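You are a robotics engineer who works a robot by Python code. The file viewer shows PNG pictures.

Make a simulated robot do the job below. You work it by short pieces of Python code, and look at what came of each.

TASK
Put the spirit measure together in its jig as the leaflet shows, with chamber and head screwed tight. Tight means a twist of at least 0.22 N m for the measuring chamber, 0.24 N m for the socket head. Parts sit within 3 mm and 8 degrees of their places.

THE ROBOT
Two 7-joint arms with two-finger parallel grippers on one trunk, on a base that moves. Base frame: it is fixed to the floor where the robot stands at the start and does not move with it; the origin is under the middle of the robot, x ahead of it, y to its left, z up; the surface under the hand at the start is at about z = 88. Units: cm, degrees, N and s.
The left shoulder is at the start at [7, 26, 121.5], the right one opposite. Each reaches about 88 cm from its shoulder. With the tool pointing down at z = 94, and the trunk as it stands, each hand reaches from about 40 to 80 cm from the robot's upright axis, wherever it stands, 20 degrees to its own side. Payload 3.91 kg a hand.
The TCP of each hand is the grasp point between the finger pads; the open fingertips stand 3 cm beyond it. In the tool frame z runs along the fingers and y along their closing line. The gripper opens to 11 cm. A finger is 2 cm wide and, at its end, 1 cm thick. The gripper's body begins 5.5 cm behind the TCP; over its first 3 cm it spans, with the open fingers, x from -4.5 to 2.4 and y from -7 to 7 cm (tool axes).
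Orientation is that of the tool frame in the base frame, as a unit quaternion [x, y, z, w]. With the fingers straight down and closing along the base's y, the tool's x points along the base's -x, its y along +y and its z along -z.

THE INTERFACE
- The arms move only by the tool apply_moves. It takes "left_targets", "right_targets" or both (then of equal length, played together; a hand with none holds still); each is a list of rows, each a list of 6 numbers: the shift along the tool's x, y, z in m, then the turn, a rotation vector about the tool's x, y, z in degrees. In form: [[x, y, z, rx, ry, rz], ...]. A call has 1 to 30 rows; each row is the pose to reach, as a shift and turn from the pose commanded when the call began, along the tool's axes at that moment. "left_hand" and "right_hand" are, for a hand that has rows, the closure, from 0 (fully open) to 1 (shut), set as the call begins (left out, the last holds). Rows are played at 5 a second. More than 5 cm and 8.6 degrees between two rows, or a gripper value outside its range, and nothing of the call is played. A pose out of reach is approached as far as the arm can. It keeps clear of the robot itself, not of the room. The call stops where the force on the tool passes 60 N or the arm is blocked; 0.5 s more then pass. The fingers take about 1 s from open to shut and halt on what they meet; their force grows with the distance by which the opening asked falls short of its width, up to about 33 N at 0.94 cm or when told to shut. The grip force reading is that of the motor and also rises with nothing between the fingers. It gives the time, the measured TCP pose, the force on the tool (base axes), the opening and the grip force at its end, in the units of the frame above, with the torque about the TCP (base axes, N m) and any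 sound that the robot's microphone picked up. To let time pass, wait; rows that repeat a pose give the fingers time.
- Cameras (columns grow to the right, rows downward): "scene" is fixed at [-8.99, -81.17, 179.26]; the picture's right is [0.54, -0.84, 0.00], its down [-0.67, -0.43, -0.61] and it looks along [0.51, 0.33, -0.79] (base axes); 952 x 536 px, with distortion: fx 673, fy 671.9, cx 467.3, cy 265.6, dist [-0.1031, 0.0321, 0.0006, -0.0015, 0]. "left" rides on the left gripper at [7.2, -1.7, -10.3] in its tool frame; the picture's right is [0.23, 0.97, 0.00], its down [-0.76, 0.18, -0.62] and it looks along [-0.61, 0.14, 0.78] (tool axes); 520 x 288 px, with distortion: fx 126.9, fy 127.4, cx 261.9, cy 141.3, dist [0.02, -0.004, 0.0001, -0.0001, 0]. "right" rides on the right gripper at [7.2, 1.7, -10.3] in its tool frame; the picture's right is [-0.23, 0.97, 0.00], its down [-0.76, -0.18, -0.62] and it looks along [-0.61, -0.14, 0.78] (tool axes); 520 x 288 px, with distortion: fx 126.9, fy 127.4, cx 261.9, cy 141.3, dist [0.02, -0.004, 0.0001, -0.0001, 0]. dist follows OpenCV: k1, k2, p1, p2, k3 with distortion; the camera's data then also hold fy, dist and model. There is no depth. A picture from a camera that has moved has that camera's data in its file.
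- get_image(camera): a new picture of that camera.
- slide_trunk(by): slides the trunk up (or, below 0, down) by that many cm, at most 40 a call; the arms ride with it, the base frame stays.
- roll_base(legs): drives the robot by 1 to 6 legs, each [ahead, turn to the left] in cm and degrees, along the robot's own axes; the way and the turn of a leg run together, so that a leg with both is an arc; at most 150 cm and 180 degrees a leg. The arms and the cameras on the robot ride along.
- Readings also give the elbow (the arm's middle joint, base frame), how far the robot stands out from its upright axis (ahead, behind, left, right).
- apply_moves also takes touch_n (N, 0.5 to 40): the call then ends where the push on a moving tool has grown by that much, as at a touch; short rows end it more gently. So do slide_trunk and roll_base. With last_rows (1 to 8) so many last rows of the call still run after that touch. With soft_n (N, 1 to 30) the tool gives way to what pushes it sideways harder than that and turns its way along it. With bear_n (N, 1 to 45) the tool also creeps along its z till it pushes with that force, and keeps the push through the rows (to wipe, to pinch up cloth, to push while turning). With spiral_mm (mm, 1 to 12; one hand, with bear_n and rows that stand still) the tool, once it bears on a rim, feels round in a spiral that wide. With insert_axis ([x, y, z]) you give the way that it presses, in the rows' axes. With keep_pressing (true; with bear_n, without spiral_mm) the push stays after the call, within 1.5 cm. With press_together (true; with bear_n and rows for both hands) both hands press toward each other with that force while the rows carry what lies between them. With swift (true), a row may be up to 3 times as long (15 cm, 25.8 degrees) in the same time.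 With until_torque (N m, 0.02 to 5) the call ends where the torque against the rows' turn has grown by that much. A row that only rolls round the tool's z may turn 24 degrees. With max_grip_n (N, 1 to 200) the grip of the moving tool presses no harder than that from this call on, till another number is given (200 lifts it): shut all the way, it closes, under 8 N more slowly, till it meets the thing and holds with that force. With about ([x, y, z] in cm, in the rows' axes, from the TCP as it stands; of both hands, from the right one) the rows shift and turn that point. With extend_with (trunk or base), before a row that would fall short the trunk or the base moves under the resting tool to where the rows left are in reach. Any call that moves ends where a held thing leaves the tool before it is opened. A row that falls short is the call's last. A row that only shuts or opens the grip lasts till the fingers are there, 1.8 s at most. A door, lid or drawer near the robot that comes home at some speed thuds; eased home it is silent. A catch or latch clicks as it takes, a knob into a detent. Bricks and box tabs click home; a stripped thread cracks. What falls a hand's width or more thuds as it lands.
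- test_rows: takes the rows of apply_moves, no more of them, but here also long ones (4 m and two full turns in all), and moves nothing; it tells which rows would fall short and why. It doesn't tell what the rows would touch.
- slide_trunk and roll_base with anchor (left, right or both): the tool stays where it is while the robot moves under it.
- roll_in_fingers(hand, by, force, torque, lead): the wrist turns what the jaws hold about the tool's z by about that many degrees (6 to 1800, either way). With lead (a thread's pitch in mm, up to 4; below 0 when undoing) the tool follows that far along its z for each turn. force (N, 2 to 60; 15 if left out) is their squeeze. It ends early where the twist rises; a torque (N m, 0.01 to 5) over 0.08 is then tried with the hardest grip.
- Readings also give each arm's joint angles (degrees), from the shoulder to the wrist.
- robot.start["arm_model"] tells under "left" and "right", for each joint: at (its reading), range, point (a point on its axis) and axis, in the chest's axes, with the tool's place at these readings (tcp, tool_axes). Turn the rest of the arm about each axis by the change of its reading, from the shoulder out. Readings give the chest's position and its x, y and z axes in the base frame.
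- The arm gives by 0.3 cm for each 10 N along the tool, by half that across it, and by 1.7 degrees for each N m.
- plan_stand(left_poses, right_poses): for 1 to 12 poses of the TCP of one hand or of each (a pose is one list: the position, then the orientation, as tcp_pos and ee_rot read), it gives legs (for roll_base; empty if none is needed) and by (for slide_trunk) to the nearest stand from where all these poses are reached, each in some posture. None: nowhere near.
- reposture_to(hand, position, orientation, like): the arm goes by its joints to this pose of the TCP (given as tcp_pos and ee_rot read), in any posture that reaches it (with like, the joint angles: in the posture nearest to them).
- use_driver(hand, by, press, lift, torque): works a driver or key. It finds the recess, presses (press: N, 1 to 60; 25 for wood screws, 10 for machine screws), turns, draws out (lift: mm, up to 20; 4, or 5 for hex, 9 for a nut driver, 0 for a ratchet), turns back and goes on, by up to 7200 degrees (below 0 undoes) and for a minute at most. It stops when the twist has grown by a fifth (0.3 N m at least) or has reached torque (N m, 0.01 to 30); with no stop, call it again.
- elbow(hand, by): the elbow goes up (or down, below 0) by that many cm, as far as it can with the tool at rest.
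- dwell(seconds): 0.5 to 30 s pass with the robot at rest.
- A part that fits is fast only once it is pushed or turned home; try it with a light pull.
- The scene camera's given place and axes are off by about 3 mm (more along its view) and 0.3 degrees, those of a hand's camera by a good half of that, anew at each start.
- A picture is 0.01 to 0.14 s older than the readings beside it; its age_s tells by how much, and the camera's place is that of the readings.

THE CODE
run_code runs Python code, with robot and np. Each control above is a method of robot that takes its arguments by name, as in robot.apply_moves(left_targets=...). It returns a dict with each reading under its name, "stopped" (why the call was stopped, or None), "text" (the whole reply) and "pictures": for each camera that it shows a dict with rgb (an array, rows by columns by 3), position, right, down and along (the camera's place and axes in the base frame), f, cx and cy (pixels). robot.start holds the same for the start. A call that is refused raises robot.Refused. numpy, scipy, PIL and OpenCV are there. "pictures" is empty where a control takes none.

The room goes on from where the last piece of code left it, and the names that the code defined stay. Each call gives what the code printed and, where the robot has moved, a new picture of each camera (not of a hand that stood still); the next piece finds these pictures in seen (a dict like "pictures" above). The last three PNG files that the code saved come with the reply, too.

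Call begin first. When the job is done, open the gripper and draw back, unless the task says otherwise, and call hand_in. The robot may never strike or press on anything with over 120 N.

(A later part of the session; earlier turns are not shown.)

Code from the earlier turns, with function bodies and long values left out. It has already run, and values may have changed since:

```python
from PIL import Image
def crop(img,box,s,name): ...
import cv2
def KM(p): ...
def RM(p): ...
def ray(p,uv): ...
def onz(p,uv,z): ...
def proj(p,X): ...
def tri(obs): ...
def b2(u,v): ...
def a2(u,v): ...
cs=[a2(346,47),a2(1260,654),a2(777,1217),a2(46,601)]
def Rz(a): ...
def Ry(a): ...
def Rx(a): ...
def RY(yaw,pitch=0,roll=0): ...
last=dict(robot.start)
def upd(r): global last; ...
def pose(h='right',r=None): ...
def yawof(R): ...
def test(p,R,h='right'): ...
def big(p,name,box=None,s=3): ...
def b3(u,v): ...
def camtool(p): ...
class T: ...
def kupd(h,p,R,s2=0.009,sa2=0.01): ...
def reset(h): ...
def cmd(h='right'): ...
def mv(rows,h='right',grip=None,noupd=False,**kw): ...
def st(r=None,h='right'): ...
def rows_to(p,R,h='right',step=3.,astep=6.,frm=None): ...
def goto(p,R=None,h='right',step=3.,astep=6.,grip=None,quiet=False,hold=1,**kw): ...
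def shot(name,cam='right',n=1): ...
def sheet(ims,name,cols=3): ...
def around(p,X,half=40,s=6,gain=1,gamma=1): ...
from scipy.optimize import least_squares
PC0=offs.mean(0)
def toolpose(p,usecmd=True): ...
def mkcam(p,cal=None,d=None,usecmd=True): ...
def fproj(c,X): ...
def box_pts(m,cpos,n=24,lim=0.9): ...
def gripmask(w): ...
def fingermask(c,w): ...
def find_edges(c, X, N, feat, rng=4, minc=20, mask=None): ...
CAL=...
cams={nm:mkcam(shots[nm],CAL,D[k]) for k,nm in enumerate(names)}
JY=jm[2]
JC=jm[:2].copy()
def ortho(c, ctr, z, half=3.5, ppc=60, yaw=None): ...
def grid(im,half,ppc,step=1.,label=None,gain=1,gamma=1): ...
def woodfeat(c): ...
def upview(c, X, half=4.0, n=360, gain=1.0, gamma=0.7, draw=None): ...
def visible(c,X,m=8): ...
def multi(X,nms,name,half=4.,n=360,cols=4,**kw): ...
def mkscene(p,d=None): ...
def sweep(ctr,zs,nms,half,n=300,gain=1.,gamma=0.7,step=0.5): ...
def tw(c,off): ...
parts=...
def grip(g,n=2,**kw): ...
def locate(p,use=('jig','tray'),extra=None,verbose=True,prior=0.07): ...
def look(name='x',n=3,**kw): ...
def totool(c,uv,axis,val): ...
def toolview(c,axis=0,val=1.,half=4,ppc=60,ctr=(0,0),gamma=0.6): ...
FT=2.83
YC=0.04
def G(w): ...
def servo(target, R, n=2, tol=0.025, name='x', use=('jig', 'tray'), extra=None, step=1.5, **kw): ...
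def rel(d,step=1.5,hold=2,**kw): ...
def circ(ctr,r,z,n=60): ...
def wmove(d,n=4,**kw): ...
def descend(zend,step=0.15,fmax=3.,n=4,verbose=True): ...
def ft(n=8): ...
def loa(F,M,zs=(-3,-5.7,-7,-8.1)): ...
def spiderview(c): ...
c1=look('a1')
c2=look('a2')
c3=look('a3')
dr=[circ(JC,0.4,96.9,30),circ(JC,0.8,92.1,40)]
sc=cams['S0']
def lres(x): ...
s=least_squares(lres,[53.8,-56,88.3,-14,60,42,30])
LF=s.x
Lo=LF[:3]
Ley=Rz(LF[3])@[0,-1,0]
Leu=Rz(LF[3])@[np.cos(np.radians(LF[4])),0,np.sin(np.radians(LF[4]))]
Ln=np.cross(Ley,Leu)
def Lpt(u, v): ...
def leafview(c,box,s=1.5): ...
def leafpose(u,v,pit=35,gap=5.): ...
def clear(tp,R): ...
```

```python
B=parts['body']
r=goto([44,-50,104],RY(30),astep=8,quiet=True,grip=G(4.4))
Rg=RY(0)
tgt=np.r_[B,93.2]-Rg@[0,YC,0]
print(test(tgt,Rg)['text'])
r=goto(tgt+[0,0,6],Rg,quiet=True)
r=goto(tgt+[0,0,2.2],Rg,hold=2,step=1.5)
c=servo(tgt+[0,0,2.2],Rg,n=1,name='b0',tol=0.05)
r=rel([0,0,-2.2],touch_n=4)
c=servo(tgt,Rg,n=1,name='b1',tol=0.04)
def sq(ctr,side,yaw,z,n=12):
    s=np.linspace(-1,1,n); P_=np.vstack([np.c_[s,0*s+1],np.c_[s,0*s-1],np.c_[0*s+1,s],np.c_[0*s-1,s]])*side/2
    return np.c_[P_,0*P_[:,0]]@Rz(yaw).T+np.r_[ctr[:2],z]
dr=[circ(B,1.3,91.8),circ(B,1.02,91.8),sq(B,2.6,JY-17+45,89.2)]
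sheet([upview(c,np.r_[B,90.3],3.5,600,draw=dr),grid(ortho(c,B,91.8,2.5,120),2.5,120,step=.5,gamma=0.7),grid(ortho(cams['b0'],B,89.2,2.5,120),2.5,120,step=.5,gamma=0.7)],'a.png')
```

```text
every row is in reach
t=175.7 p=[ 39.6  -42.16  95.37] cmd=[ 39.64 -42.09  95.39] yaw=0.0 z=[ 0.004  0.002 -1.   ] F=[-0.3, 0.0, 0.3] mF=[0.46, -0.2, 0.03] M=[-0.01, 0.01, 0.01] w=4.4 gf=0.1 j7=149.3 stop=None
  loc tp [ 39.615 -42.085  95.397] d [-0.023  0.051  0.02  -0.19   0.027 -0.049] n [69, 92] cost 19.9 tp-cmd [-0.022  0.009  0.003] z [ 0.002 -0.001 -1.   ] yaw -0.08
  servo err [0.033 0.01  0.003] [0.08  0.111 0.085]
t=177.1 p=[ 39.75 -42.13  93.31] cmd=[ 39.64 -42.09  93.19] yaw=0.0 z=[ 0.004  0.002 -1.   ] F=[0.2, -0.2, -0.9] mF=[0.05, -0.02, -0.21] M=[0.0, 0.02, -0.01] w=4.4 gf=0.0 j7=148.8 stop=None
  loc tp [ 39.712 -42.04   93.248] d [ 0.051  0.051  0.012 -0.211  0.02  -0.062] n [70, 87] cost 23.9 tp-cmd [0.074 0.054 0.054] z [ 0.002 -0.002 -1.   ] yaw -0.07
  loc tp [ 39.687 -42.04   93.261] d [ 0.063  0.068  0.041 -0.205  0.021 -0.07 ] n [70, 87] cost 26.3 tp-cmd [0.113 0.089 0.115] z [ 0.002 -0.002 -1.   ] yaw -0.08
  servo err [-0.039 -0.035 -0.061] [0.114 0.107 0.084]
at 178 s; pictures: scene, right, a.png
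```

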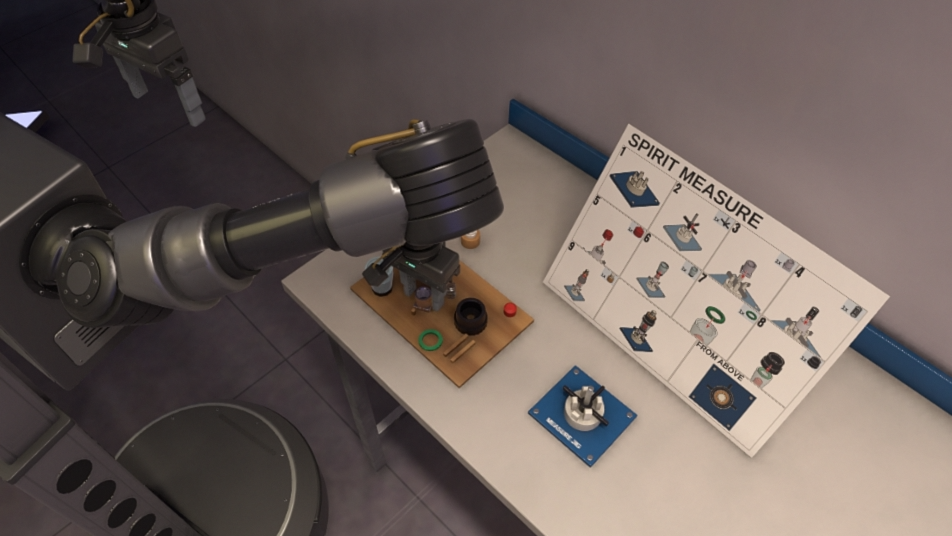

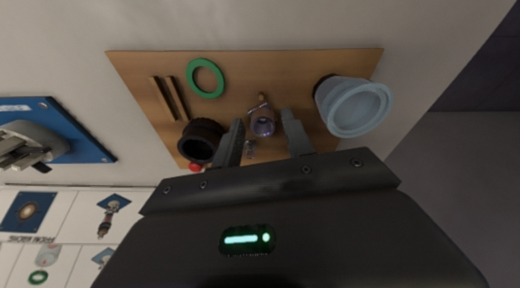

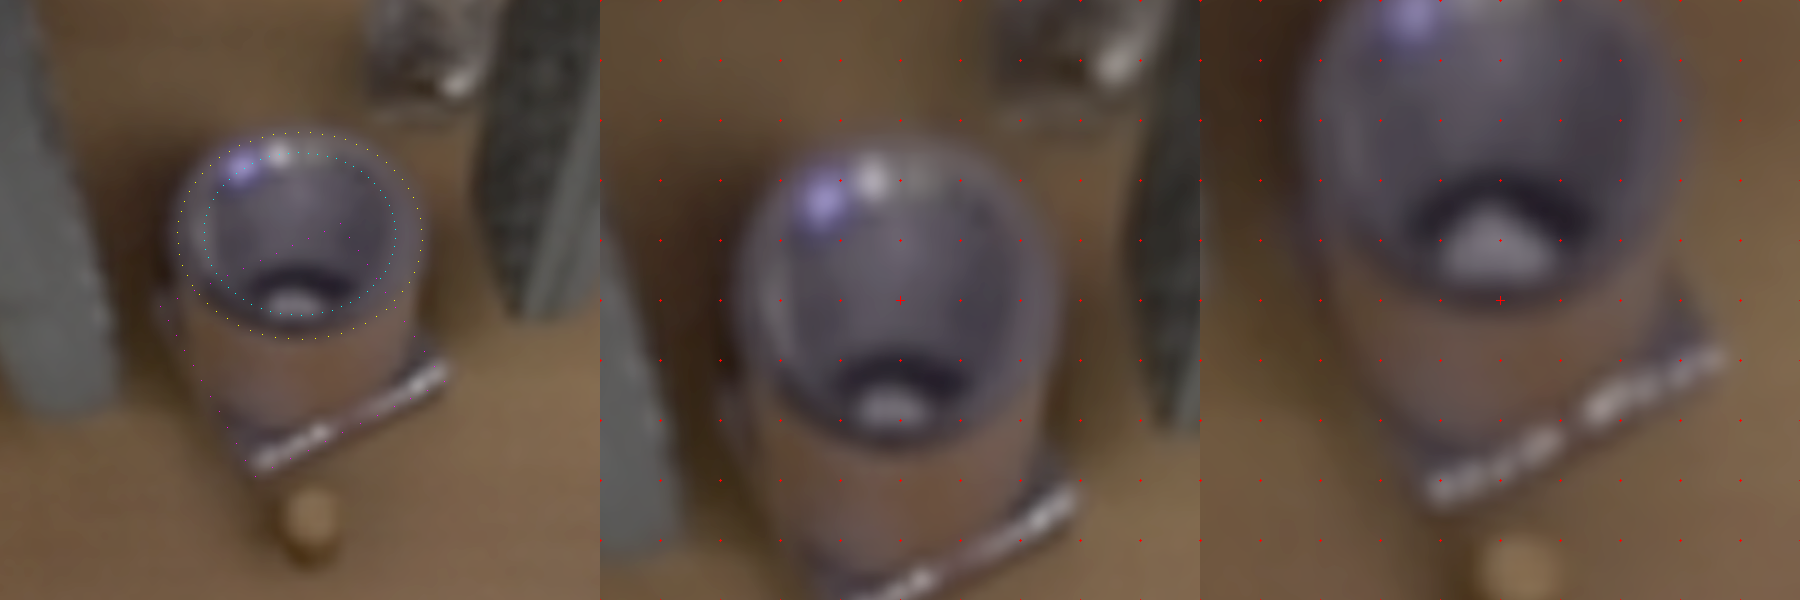

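```python
r=grip(1.0,8,max_grip_n=20,noupd=True); st()
c=look('b2',use=('tray',))
B2=tw(B,(0.04,0.02))
offB=c['tR'].T@(np.r_[B2,88.76]-c['tp']); print('in tool',offB)
ims=[grid(ortho(c,B,91.8,2.5,120),2.5,120,step=.5,gamma=0.7),grid(ortho(c,B,89.2,2.5,120),2.5,120,step=.5,gamma=0.7)]
r=rel([0,0,2],step=0.7)
r=rel([0,0,7],step=2)
c=look('b3',use=('tray',))
ims.append(toolview(c,2,offB[2]-0.44,2.5,120))
sheet(ims,'a.png')
```

```text
t=180.6 p=[ 39.71 -42.15  93.27] cmd=[ 39.57 -42.13  93.15] yaw=0.0 z=[ 0.004  0.002 -1.   ] F=[-0.8, 0.8, 0.0] mF=[-0.03, -0.04, 0.07] M=[0.0, -0.03, -0.01] w=2.54 gf=17.2 j7=148.7 stop=None
  loc tp [ 39.661 -42.108  93.217] d [ 0.046  0.009  0.024  0.008  0.    -0.062] n [86] cost 6.9 tp-cmd [0.087 0.021 0.071] z [ 0.002  0.002 -1.   ] yaw -0.06
in tool [-0.022  0.073  4.457]
t=181.7 p=[ 39.7  -42.17  95.28] cmd=[ 39.57 -42.13  95.15] yaw=0.0 z=[ 0.002  0.004 -1.   ] F=[-0.5, -0.2, 0.7] mF=[-0.03, -0.01, -0.37] M=[0.0, 0.02, 0.01] w=2.54 gf=17.5 j7=149.1 stop=None
t=183.2 p=[ 39.71 -42.39 102.14] cmd=[ 39.57 -42.13 102.15] yaw=0.0 z=[ 0.002  0.002 -1.   ] F=[-0.6, 0.1, -1.2] mF=[-0.07, -0.01, 0.18] M=[-0.01, 0.0, 0.01] w=2.54 gf=17.1 j7=149.9 stop=None
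  loc tp [ 39.732 -42.143 102.151] d [ 0.103  0.042 -0.012  0.012 -0.025  0.035] n [109] cost 9.9 tp-cmd [ 0.158 -0.014  0.005] z [ 0.004  0.001 -1.   ] yaw -0.00
at 183 s; pictures: scene, right, a.png
```

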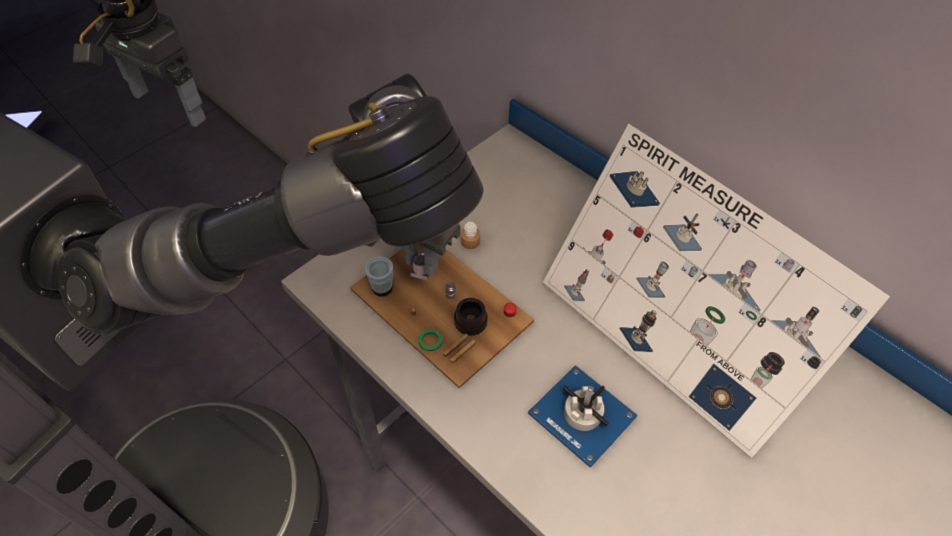

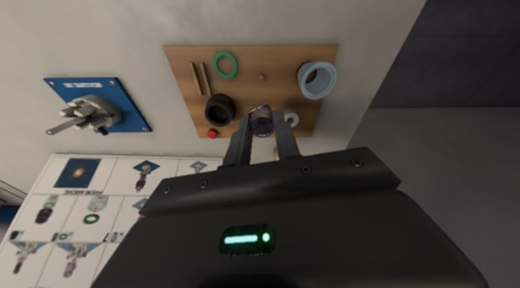

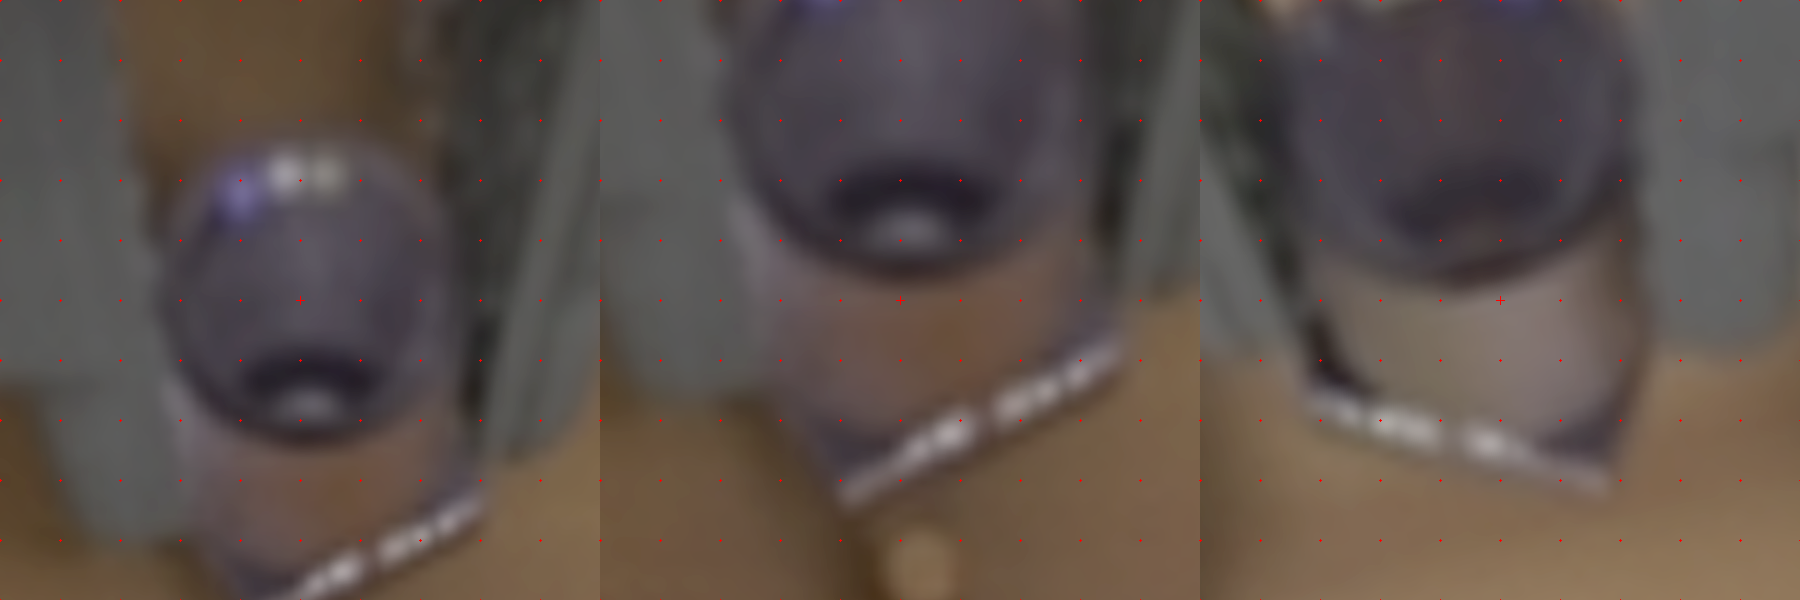

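```python
Rp=RY(17.4); offB=np.array([-0.02,0.05,4.46])
ST=tw(JC,(-0.04,0.0))
tgt=np.r_[ST,96.9]-Rp@offB
r=goto([39.6,-45,105.5],quiet=True)
r=goto(tgt+[0,0,4],Rp,step=2.5)
r=goto(tgt+[0,0,0.6],Rp,step=1,hold=2,touch_n=3)
c=servo(tgt+[0,0,0.6],Rp,n=2,name='b4',use=('jig',),tol=0.04)
bb=c['tp']+c['tR']@offB
s_=mkscene(shot('sc','scene',n=3))
dr=[circ(ST,0.4,96.9,30),sq(bb,2.6,JY+45,bb[2]+0.44),circ(bb,1.33,bb[2]+3.04)]
sheet([upview(c,np.r_[JC,97],4,600,draw=dr),grid(ortho(c,JC,bb[2]+0.44,2.5,120),2.5,120,step=.5,gamma=0.7),upview(s_,np.r_[JC,97],5,600,draw=dr)],'a.png')
```

```text
t=187.2 p=[ 36.29 -72.86 105.31] cmd=[ 36.17 -72.78 105.34] yaw=17.1 z=[ 0.  0. -1.] F=[-0.6, 0.7, -0.1] mF=None M=[0.0, 0.01, 0.0] w=2.54 gf=17.5 j7=70.3 stop=None
t=189.4 p=[ 35.99 -72.62 102.01] cmd=[ 36.07 -72.71 101.97] yaw=17.5 z=[ 0.  0. -1.] F=[0.8, 0.1, 0.5] mF=[0.22, -0.14, -0.27] M=[-0.01, -0.01, 0.01] w=2.54 gf=17.5 j7=71.6 stop=None
  loc tp [ 36.134 -72.548 102.053] d [ 0.066  0.135  0.037  0.031 -0.015 -0.013] n [113] cost 12.7 tp-cmd [0.067 0.158 0.079] z [-0.001 -0.002 -1.   ] yaw 17.55
  loc tp [ 35.988 -72.829 101.874] d [-0.02  -0.003  0.     0.002  0.002  0.014] n [109] cost 8.6 tp-cmd [-0.043  0.068 -0.007] z [ 0.001  0.001 -1.   ] yaw 17.47
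  loc tp [ 36.105 -72.746 102.076] d [ 0.029  0.052  0.03   0.013 -0.01  -0.003] n [113] cost 8.6 tp-cmd [-0.036  0.06   0.109] z [ 0.    -0.001 -1.   ] yaw 17.49
  servo err [-0.007  0.008 -0.116] [ 0.053  0.022 -0.092]
at 191 s; pictures: scene, right, a.png
```

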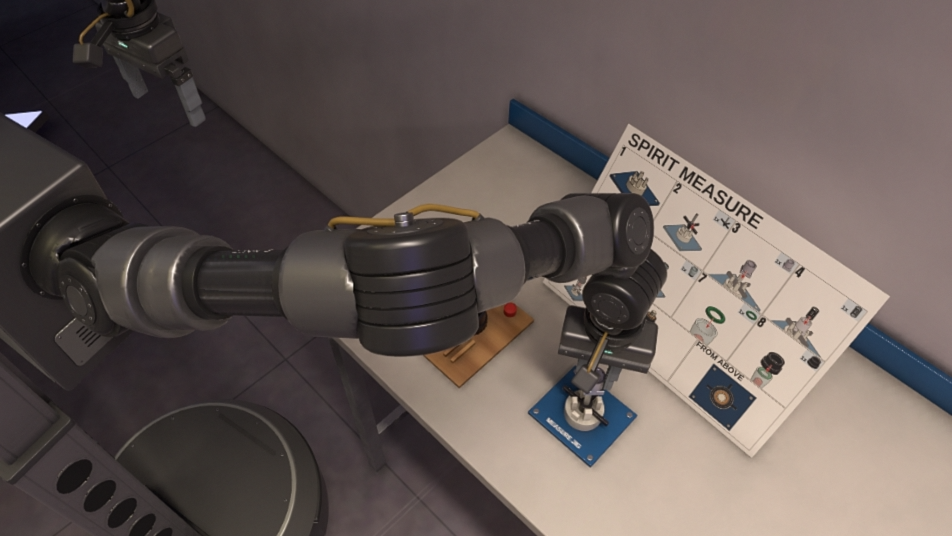

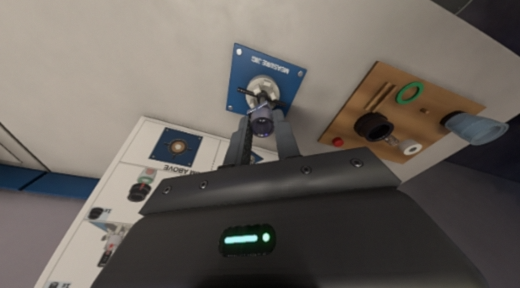

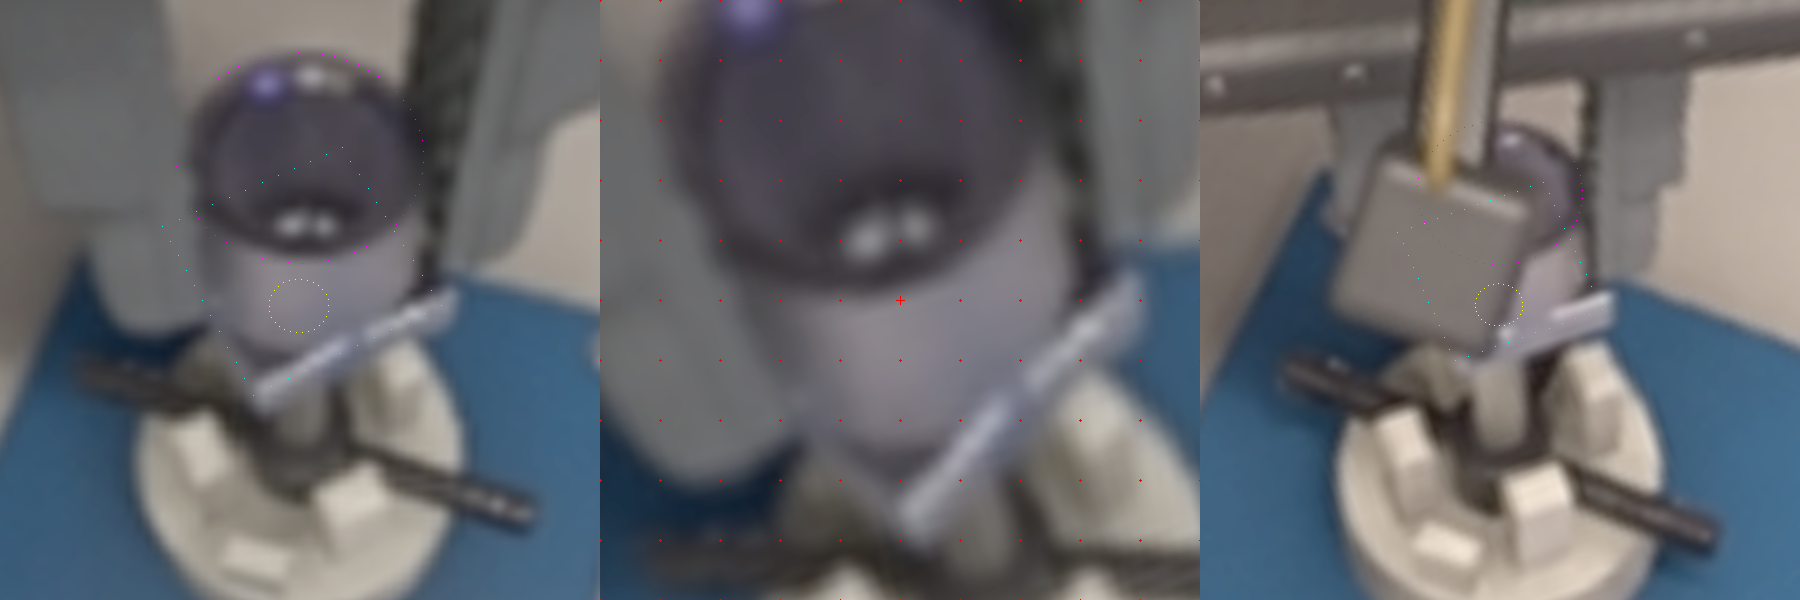

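```python
ok=descend(100.6,0.15,2.0)
if ok:
    c=look('b5',use=('jig',)); print(c['tp']+c['tR']@offB-np.r_[JC,92.1])
    ok=descend(98.0,0.4,2.0,n=3)
c=look('b5',use=('jig',)); bb=c['tp']+c['tR']@offB; print(bb-np.r_[JC,92.1])
s_=mkscene(shot('sc','scene',n=3))
sheet([upview(c,np.r_[JC,94],4,600),grid(ortho(c,JC,bb[2]+0.44,2.5,120),2.5,120,step=.5,gamma=0.7),upview(s_,np.r_[JC,94],5,600)],'a.png')
```

```text
cmd z 101.82 [36.14, -72.87, 101.83] [ 0.11 -0.16 -0.34] [-0.02, -0.02, -0.02] 2.54 
   cmd z 101.67 [36.17, -72.65, 101.7] [-0.28 -0.2  -0.09] [0.0, -0.02, -0.02] 2.54 
   cmd z 101.52 [36.03, -72.79, 101.54] [ 0.03 -0.17 -0.72] [0.0, -0.03, 0.01] 2.54 
   cmd z 101.37 [36.13, -72.7, 101.46] [ 0.04 -0.21 -0.37] [-0.01, 0.0, 0.02] 2.54 
   cmd z 101.22 [36.05, -72.79, 101.19] [ 0.05 -0.1  -0.35] [-0.01, -0.03, -0.01] 2.54 
   cmd z 101.07 [36.25, -72.83, 101.11] [ 0.08 -0.11 -0.2 ] [-0.05, 0.01, 0.01] 2.54 
   cmd z 100.92 [36.22, -72.77, 100.89] [ 0.18  0.14 -0.24] [0.03, 0.0, 0.0] 2.54 
   cmd z 100.77 [36.17, -72.74, 100.79] [ 0.01 -0.19 -0.03] [0.03, 0.01, -0.02] 2.54 
   cmd z 100.62 [36.25, -72.65, 100.72] [-0.16  0.31 -0.13] [-0.02, -0.01, -0.02] 2.54 
   cmd z 100.60 [36.25, -72.66, 100.71] [-0.1  -0.02 -0.48] [0.02, 0.0, 0.02] 2.54 
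  loc tp [ 36.151 -72.734 100.64 ] d [-0.019  0.027 -0.002  0.006  0.007  0.029] n [112] cost 10.9 tp-cmd [0.01  0.072 0.04 ] z [-0.     0.001 -1.   ] yaw 17.46
[0.013 0.017 4.08 ]
   cmd z 100.20 [36.14, -72.95, 100.33] [-0.08  0.   -0.04] [-0.03, 0.02, -0.02] 2.54 
   cmd z 99.80 [36.06, -72.85, 99.89] [ 0.23 -0.1  -0.28] [0.02, 0.01, -0.01] 2.54 
   cmd z 99.40 [36.11, -72.92, 99.5] [-0.19 -0.17 -0.48] [0.03, -0.01, 0.01] 2.54 
   cmd z 99.00 [36.16, -72.74, 98.98] [-0.19 -0.54  0.37] [0.01, -0.02, 0.02] 2.54 
   cmd z 98.60 [36.13, -72.79, 98.58] [-0.02  0.19 -0.65] [0.02, -0.01, 0.02] 2.54 
   cmd z 98.20 [36.03, -72.85, 98.29] [-0.24 -0.08 -0.22] [-0.02, 0.0, -0.02] 2.54 
   cmd z 98.00 [36.28, -72.78, 98.03] [ 0.45  0.1  -0.37] [-0.01, 0.01, 0.0] 2.54 
  loc tp [ 36.157 -72.767  98.083] d [-0.01   0.021  0.063  0.002 -0.003  0.008] n [100] cost 5.4 tp-cmd [0.016 0.04  0.083] z [ 0.    -0.001 -1.   ] yaw 17.48
[ 0.021 -0.022  1.523]
at 205 s; pictures: scene, right, a.png
```

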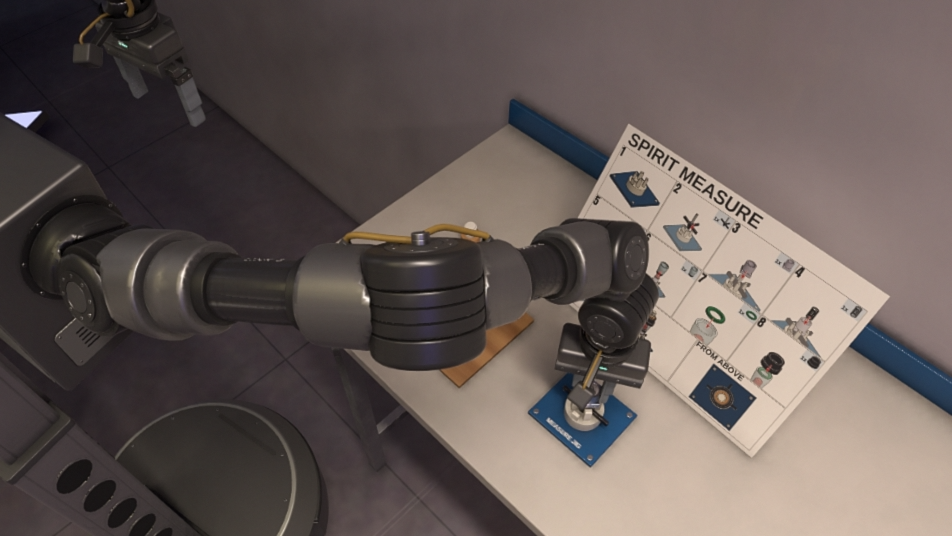

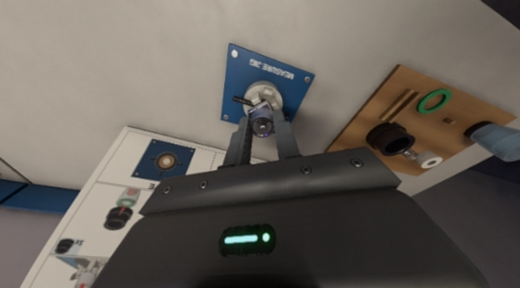

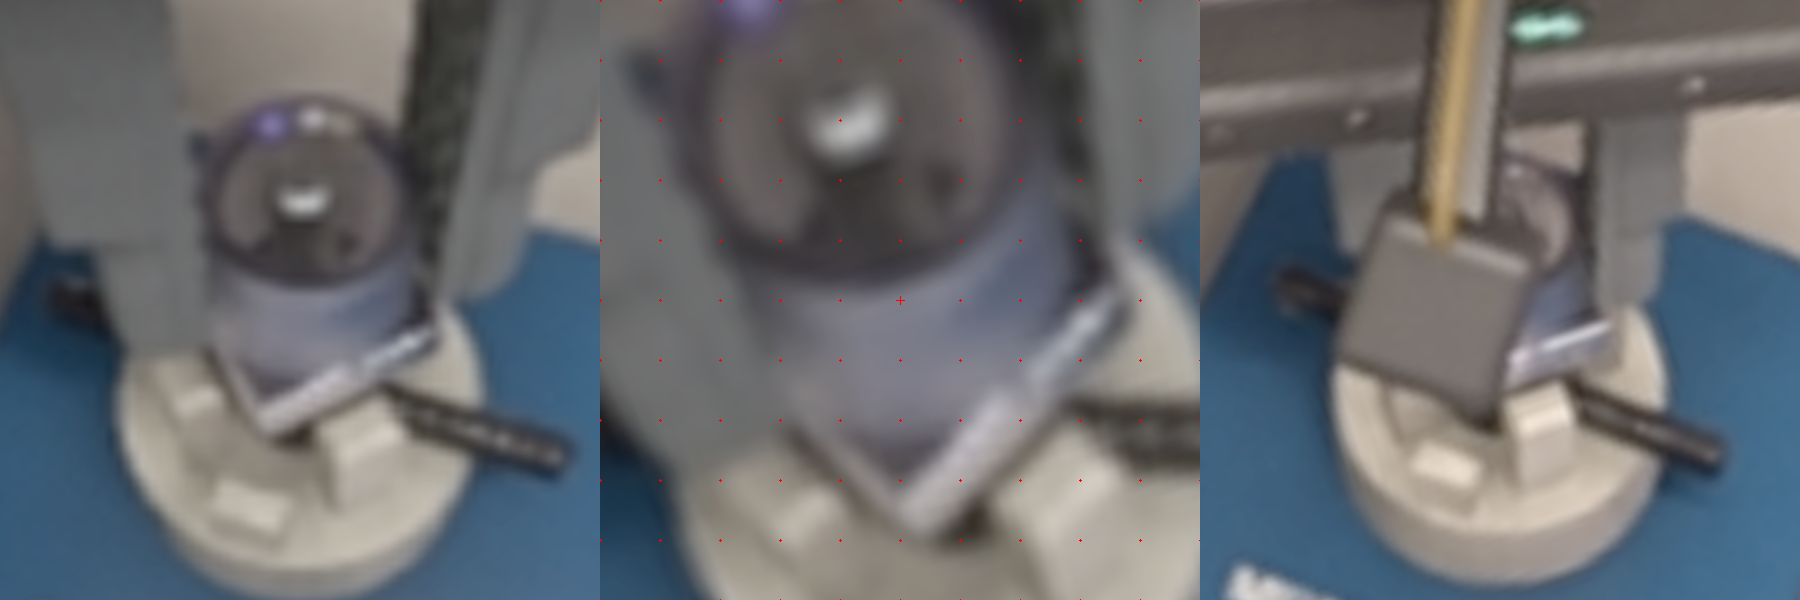

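```python
ok=descend(96.2,0.15,2.5)
c=look('b6',use=('jig',)); bb=c['tp']+c['tR']@offB; print(bb-np.r_[JC,92.1])
s_=mkscene(shot('sc','scene',n=3))
sheet([upview(c,np.r_[JC,94],4,600),grid(ortho(c,JC,bb[2]+0.44,2.5,120),2.5,120,step=.5,gamma=0.7),upview(s_,np.r_[JC,94],5,600)],'a.png')
```

```text
cmd z 97.85 [36.13, -72.74, 97.88] [-0.14  0.35 -0.02] [0.01, -0.03, 0.02] 2.54 
   cmd z 97.70 [36.1, -72.76, 97.81] [ 0.25 -0.18 -0.51] [0.0, 0.01, -0.01] 2.54 
   cmd z 97.55 [36.19, -72.77, 97.5] [0.26 0.39 0.38] [0.02, 0.0, 0.01] 2.54 
   cmd z 97.40 [36.16, -72.79, 97.64] [1.63 0.43 1.6 ] [0.01, -0.04, -0.02] 2.54 
   cmd z 97.25 [36.14, -72.63, 97.28] [ 1.35  1.09 -0.2 ] [0.03, -0.04, -0.01] 2.54 
   cmd z 97.10 [36.28, -72.74, 97.27] [1.6  1.88 0.73] [0.11, -0.06, 0.01] 2.54 
   cmd z 96.95 [36.17, -72.69, 96.98] [1.64 2.23 0.87] [0.09, -0.06, -0.02] 2.54 
   cmd z 96.80 [36.19, -72.7, 97.05] [1.82 2.03 0.68] [0.09, -0.07, -0.02] 2.54 
   cmd z 96.65 [36.1, -72.72, 96.9] [0.46 1.48 1.92] [0.1, -0.03, -0.03] 2.54 
   cmd z 96.50 [36.11, -72.7, 96.9] [-0.07  0.03  6.79] [0.06, 0.03, 0.01] 2.54 
  loc tp [ 36.216 -72.7    96.823] d [ 0.083 -0.052  0.001 -0.005 -0.007  0.017] n [100] cost 5.6 tp-cmd [0.076 0.107 0.323] z [-0.    -0.002 -1.   ] yaw 17.48
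[0.078 0.037 0.262]
at 214 s; pictures: scene, right, a.png
```

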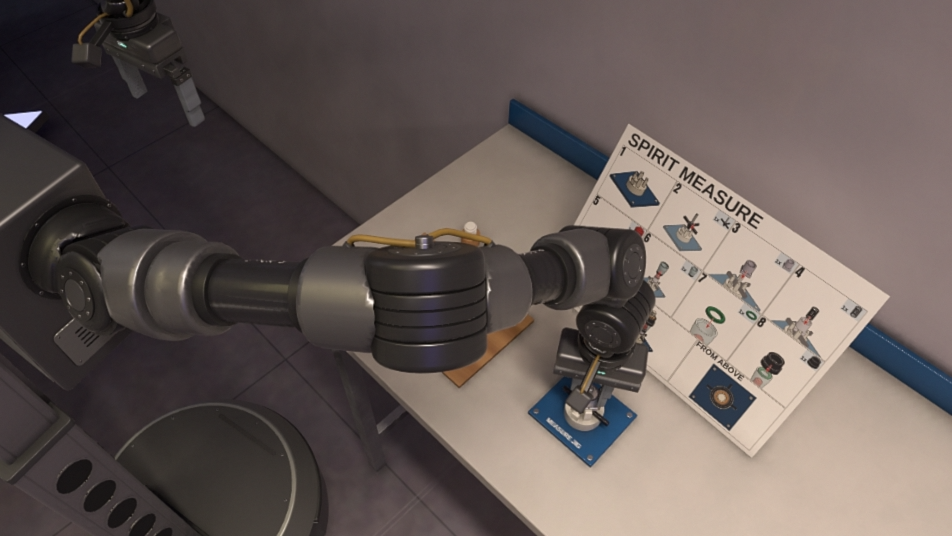

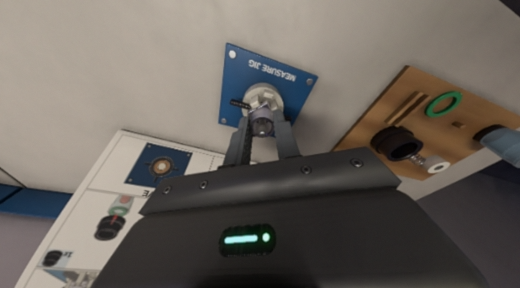

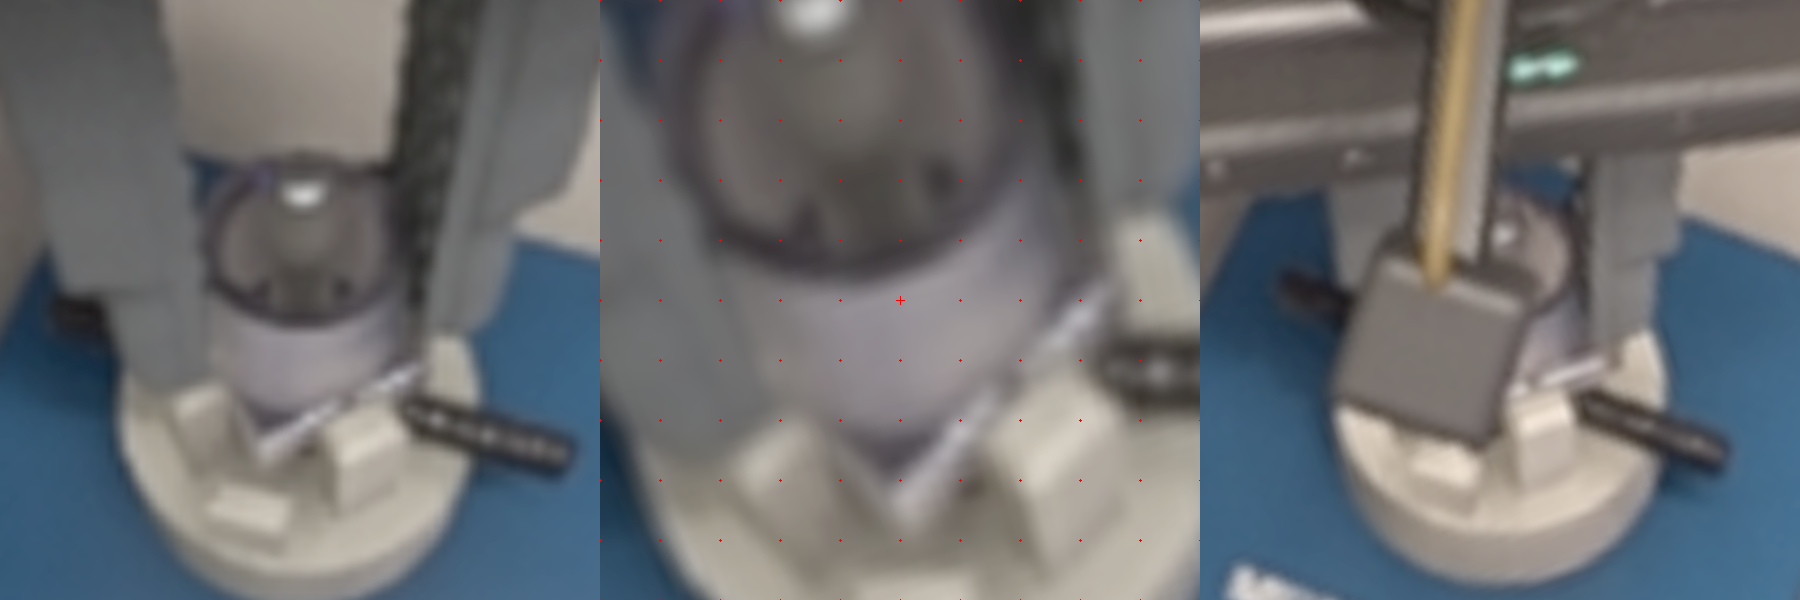

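```python
r=wmove([0.02,0.03,0.2])
r=grip(G(4.4),6,noupd=True); st()
r=rel([0,0,5.5],step=1.5)
c1=look('a1',use=('jig',))
r=goto(np.r_[JC,102.5],RY(77),astep=8,hold=2,grip=G(7)); c2=look('a2',use=('jig',))
r=goto(np.r_[JC+[1,2],101.5],RY(77,40),astep=8,hold=2); c3=look('a3',use=('jig',))
r=goto(np.r_[JC+[2.5,-0.5],101.5],RY(-12,40),astep=8,hold=2); c4=look('a4',use=('jig',))
dr=[circ(JC,0.4,96.9,30),circ(JC,1.3,95.4,40),sq(JC,2.6,JY+45,92.36),sq(JC,2.6,JY+45,92.86)]
sheet([upview(c,np.r_[JC,93.5],4.5,700,draw=dr) for c in [c1,c2,c3,c4]],'a.png',2)
```

```text
t=216.4 p=[ 36.23 -72.7   96.66] cmd=[ 36.16 -72.78  96.7 ] yaw=17.6 z=[ 0.002  0.    -1.   ] F=[-0.6, -0.5, 0.1] mF=[-0.13, 0.16, 0.69] M=[0.01, -0.02, 0.04] w=4.34 gf=0.0 j7=73.2 stop=None
t=217.9 p=[ 36.15 -72.8  102.17] cmd=[ 36.16 -72.78 102.2 ] yaw=17.6 z=[ 0.002  0.    -1.   ] F=[-0.5, 0.2, -0.5] mF=[0.11, -0.25, 0.33] M=[-0.03, 0.01, 0.0] w=4.34 gf=0.0 j7=71.0 stop=None
  loc tp [ 36.109 -72.847 102.132] d [-0.019 -0.062 -0.054 -0.01   0.004  0.005] n [127] cost 9.9 tp-cmd [-0.051 -0.071 -0.068] z [-0.001  0.001 -1.   ] yaw 17.49
t=219.9 p=[ 36.17 -72.74 102.62] cmd=[ 36.15 -72.71 102.55] yaw=77.2 z=[ 0.001  0.006 -1.   ] F=[-0.1, -0.4, 0.4] mF=[0.12, 0.23, -0.17] M=[0.01, 0.0, 0.03] w=6.94 gf=0.0 j7=19.5 stop=None
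  loc tp [ 36.111 -72.691 102.482] d [-0.017  0.028 -0.083  0.016  0.007 -0.01 ] n [145] cost 14.9 tp-cmd [-0.043  0.023 -0.07 ] z [-0.     0.007 -1.   ] yaw 77.10
t=221.8 p=[ 37.21 -70.62 101.22] cmd=[ 37.16 -70.67 101.41] yaw=77.2 z=[ 0.142  0.624 -0.769] F=[-0.1, 0.3, -0.4] mF=[0.12, 0.47, 0.25] M=[-0.01, 0.0, 0.0] w=6.94 gf=0.0 j7=14.9 stop=None
  loc tp [ 37.136 -70.656 101.4  ] d [-0.016 -0.042  0.024 -0.016 -0.013  0.026] n [65] cost 3.1 tp-cmd [-0.028  0.013 -0.008] z [ 0.145  0.625 -0.767] yaw 76.96
t=225.0 p=[ 38.55 -73.17 101.56] cmd=[ 38.61 -73.19 101.52] yaw=-11.9 z=[ 0.629 -0.132 -0.767] F=[0.1, -0.2, -0.1] mF=[-0.08, 0.11, 0.28] M=[0.0, -0.02, 0.0] w=6.94 gf=0.1 j7=98.4 stop=None
  loc tp [ 38.588 -73.131 101.643] d [-0.     0.026  0.105  0.01  -0.005 -0.008] n [64] cost 5.1 tp-cmd [-0.02   0.054  0.121] z [ 0.629 -0.129 -0.766] yaw -11.85
at 225 s; pictures: scene, right, a.png
```

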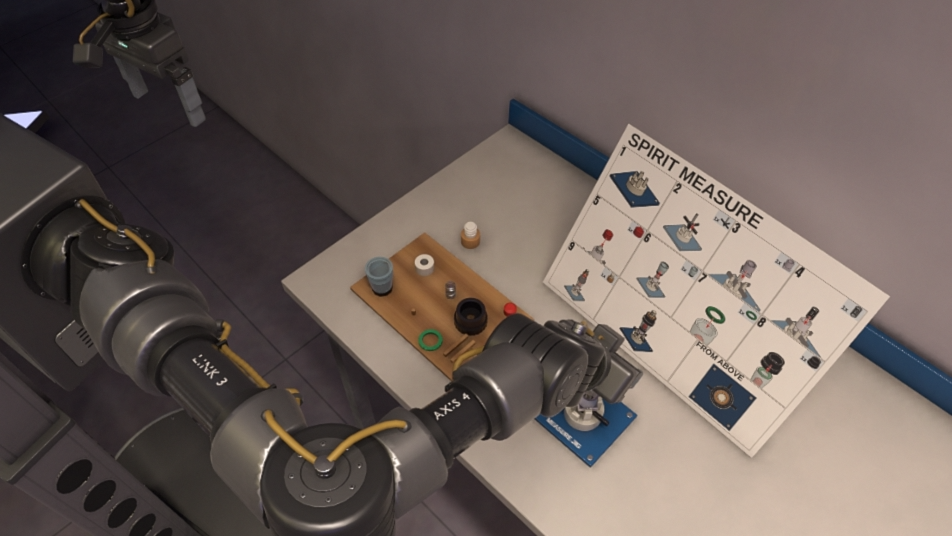

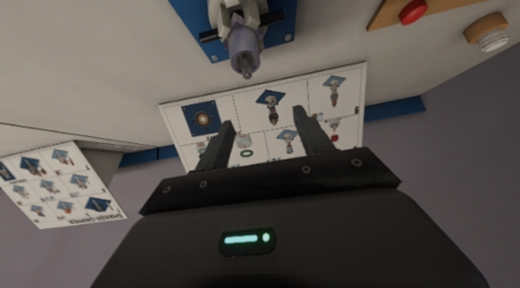

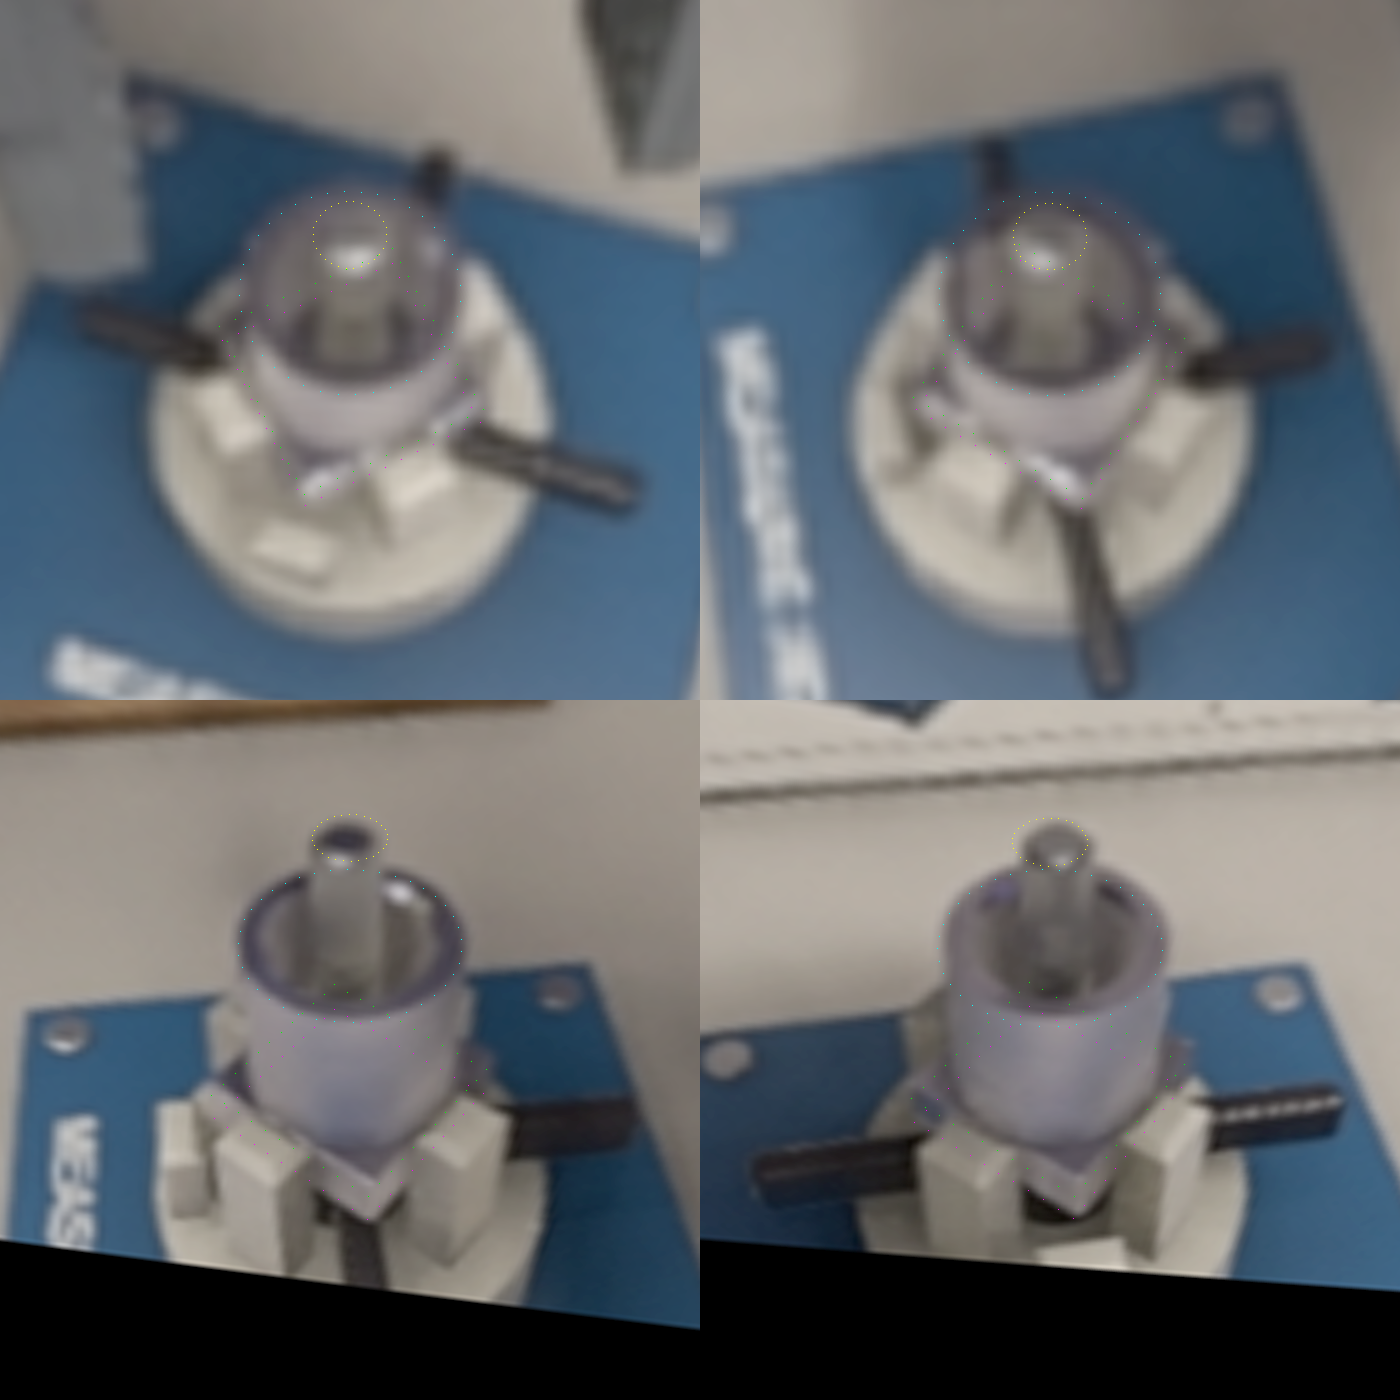

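```python
print(last['right_elbow'],last['right_joint angles'])
r=goto([37,-72,105],RY(0),astep=6,grip=G(3.2)); print(last['right_elbow'],last['right_joint angles'])
SP=parts['spring']; Rg=RY(0)
tgt=np.r_[SP,90.8+FT]-Rg@[0,YC,0]
print(test(tgt+[0,0,8],Rg)['text'])
r=goto(tgt+[0,0,9],Rg); print(last['right_elbow'],last['right_joint angles'])
r=goto(tgt+[0,0,2.2],Rg,hold=2,step=1.5)
c=servo(tgt+[0,0,2.2],Rg,n=1,name='s0',tol=0.05,use=('tray',))
dr=[circ(SP,0.8,91.6),circ(SP,0.8,88.76)]
sheet([upview(c,np.r_[SP,90.3],2.5,600,draw=dr),grid(ortho(c,SP,91.6,1.5,200),1.5,200,step=.5,gamma=0.7)],'a.png',2)
```

```text
[-0.33, -62.82, 126.38] [60.5, 108.0, -72.5, 99.1, -38.1, 2.2, 98.4]
t=228.1 p=[ 36.83 -71.97 104.95] cmd=[ 36.95 -71.99 104.99] yaw=-0.1 z=[ 0.002 -0.    -1.   ] F=[-0.5, 0.3, 0.5] mF=None M=[0.02, -0.03, 0.0] w=3.18 gf=0.0 j7=83.4 stop=None
[15.85, -60.75, 134.71] [-21.8, 113.8, 2.8, 74.6, -75.9, 26.7, 83.4]
every row is in reach
t=230.8 p=[ 43.51 -44.72 102.47] cmd=[ 43.49 -44.72 102.57] yaw=-0.1 z=[ 0.  0. -1.] F=[1.1, -0.4, -0.6] mF=None M=[0.0, 0.01, 0.0] w=3.18 gf=0.0 j7=142.0 stop=None
[24.02, -55.26, 138.97] [-37.7, 127.9, 25.3, 116.5, -60.2, 17.9, 142.0]
t=232.3 p=[ 43.5  -44.49  95.81] cmd=[ 43.48 -44.66  95.82] yaw=-0.1 z=[ 0.  0. -1.] F=[0.1, 0.2, 0.3] mF=[0.33, 0.3, -0.34] M=[0.0, 0.01, 0.03] w=3.18 gf=0.1 j7=142.4 stop=None
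  loc tp [ 43.493 -44.633  95.865] d [-0.009 -0.005  0.033 -0.007  0.004  0.013] n [75] cost 6.0 tp-cmd [0.009 0.024 0.041] z [ 0.001  0.002 -1.   ] yaw -0.25
  loc tp [ 43.536 -44.792  95.826] d [ 0.065  0.012  0.024 -0.018 -0.043 -0.014] n [74] cost 7.3 tp-cmd [ 0.069 -0.04   0.038] z [-0.008 -0.003 -1.   ] yaw 0.27
  servo err [-0.059  0.064  0.004] [ 0.158 -0.471 -0.266]
at 233 s; pictures: scene, right, a.png
```

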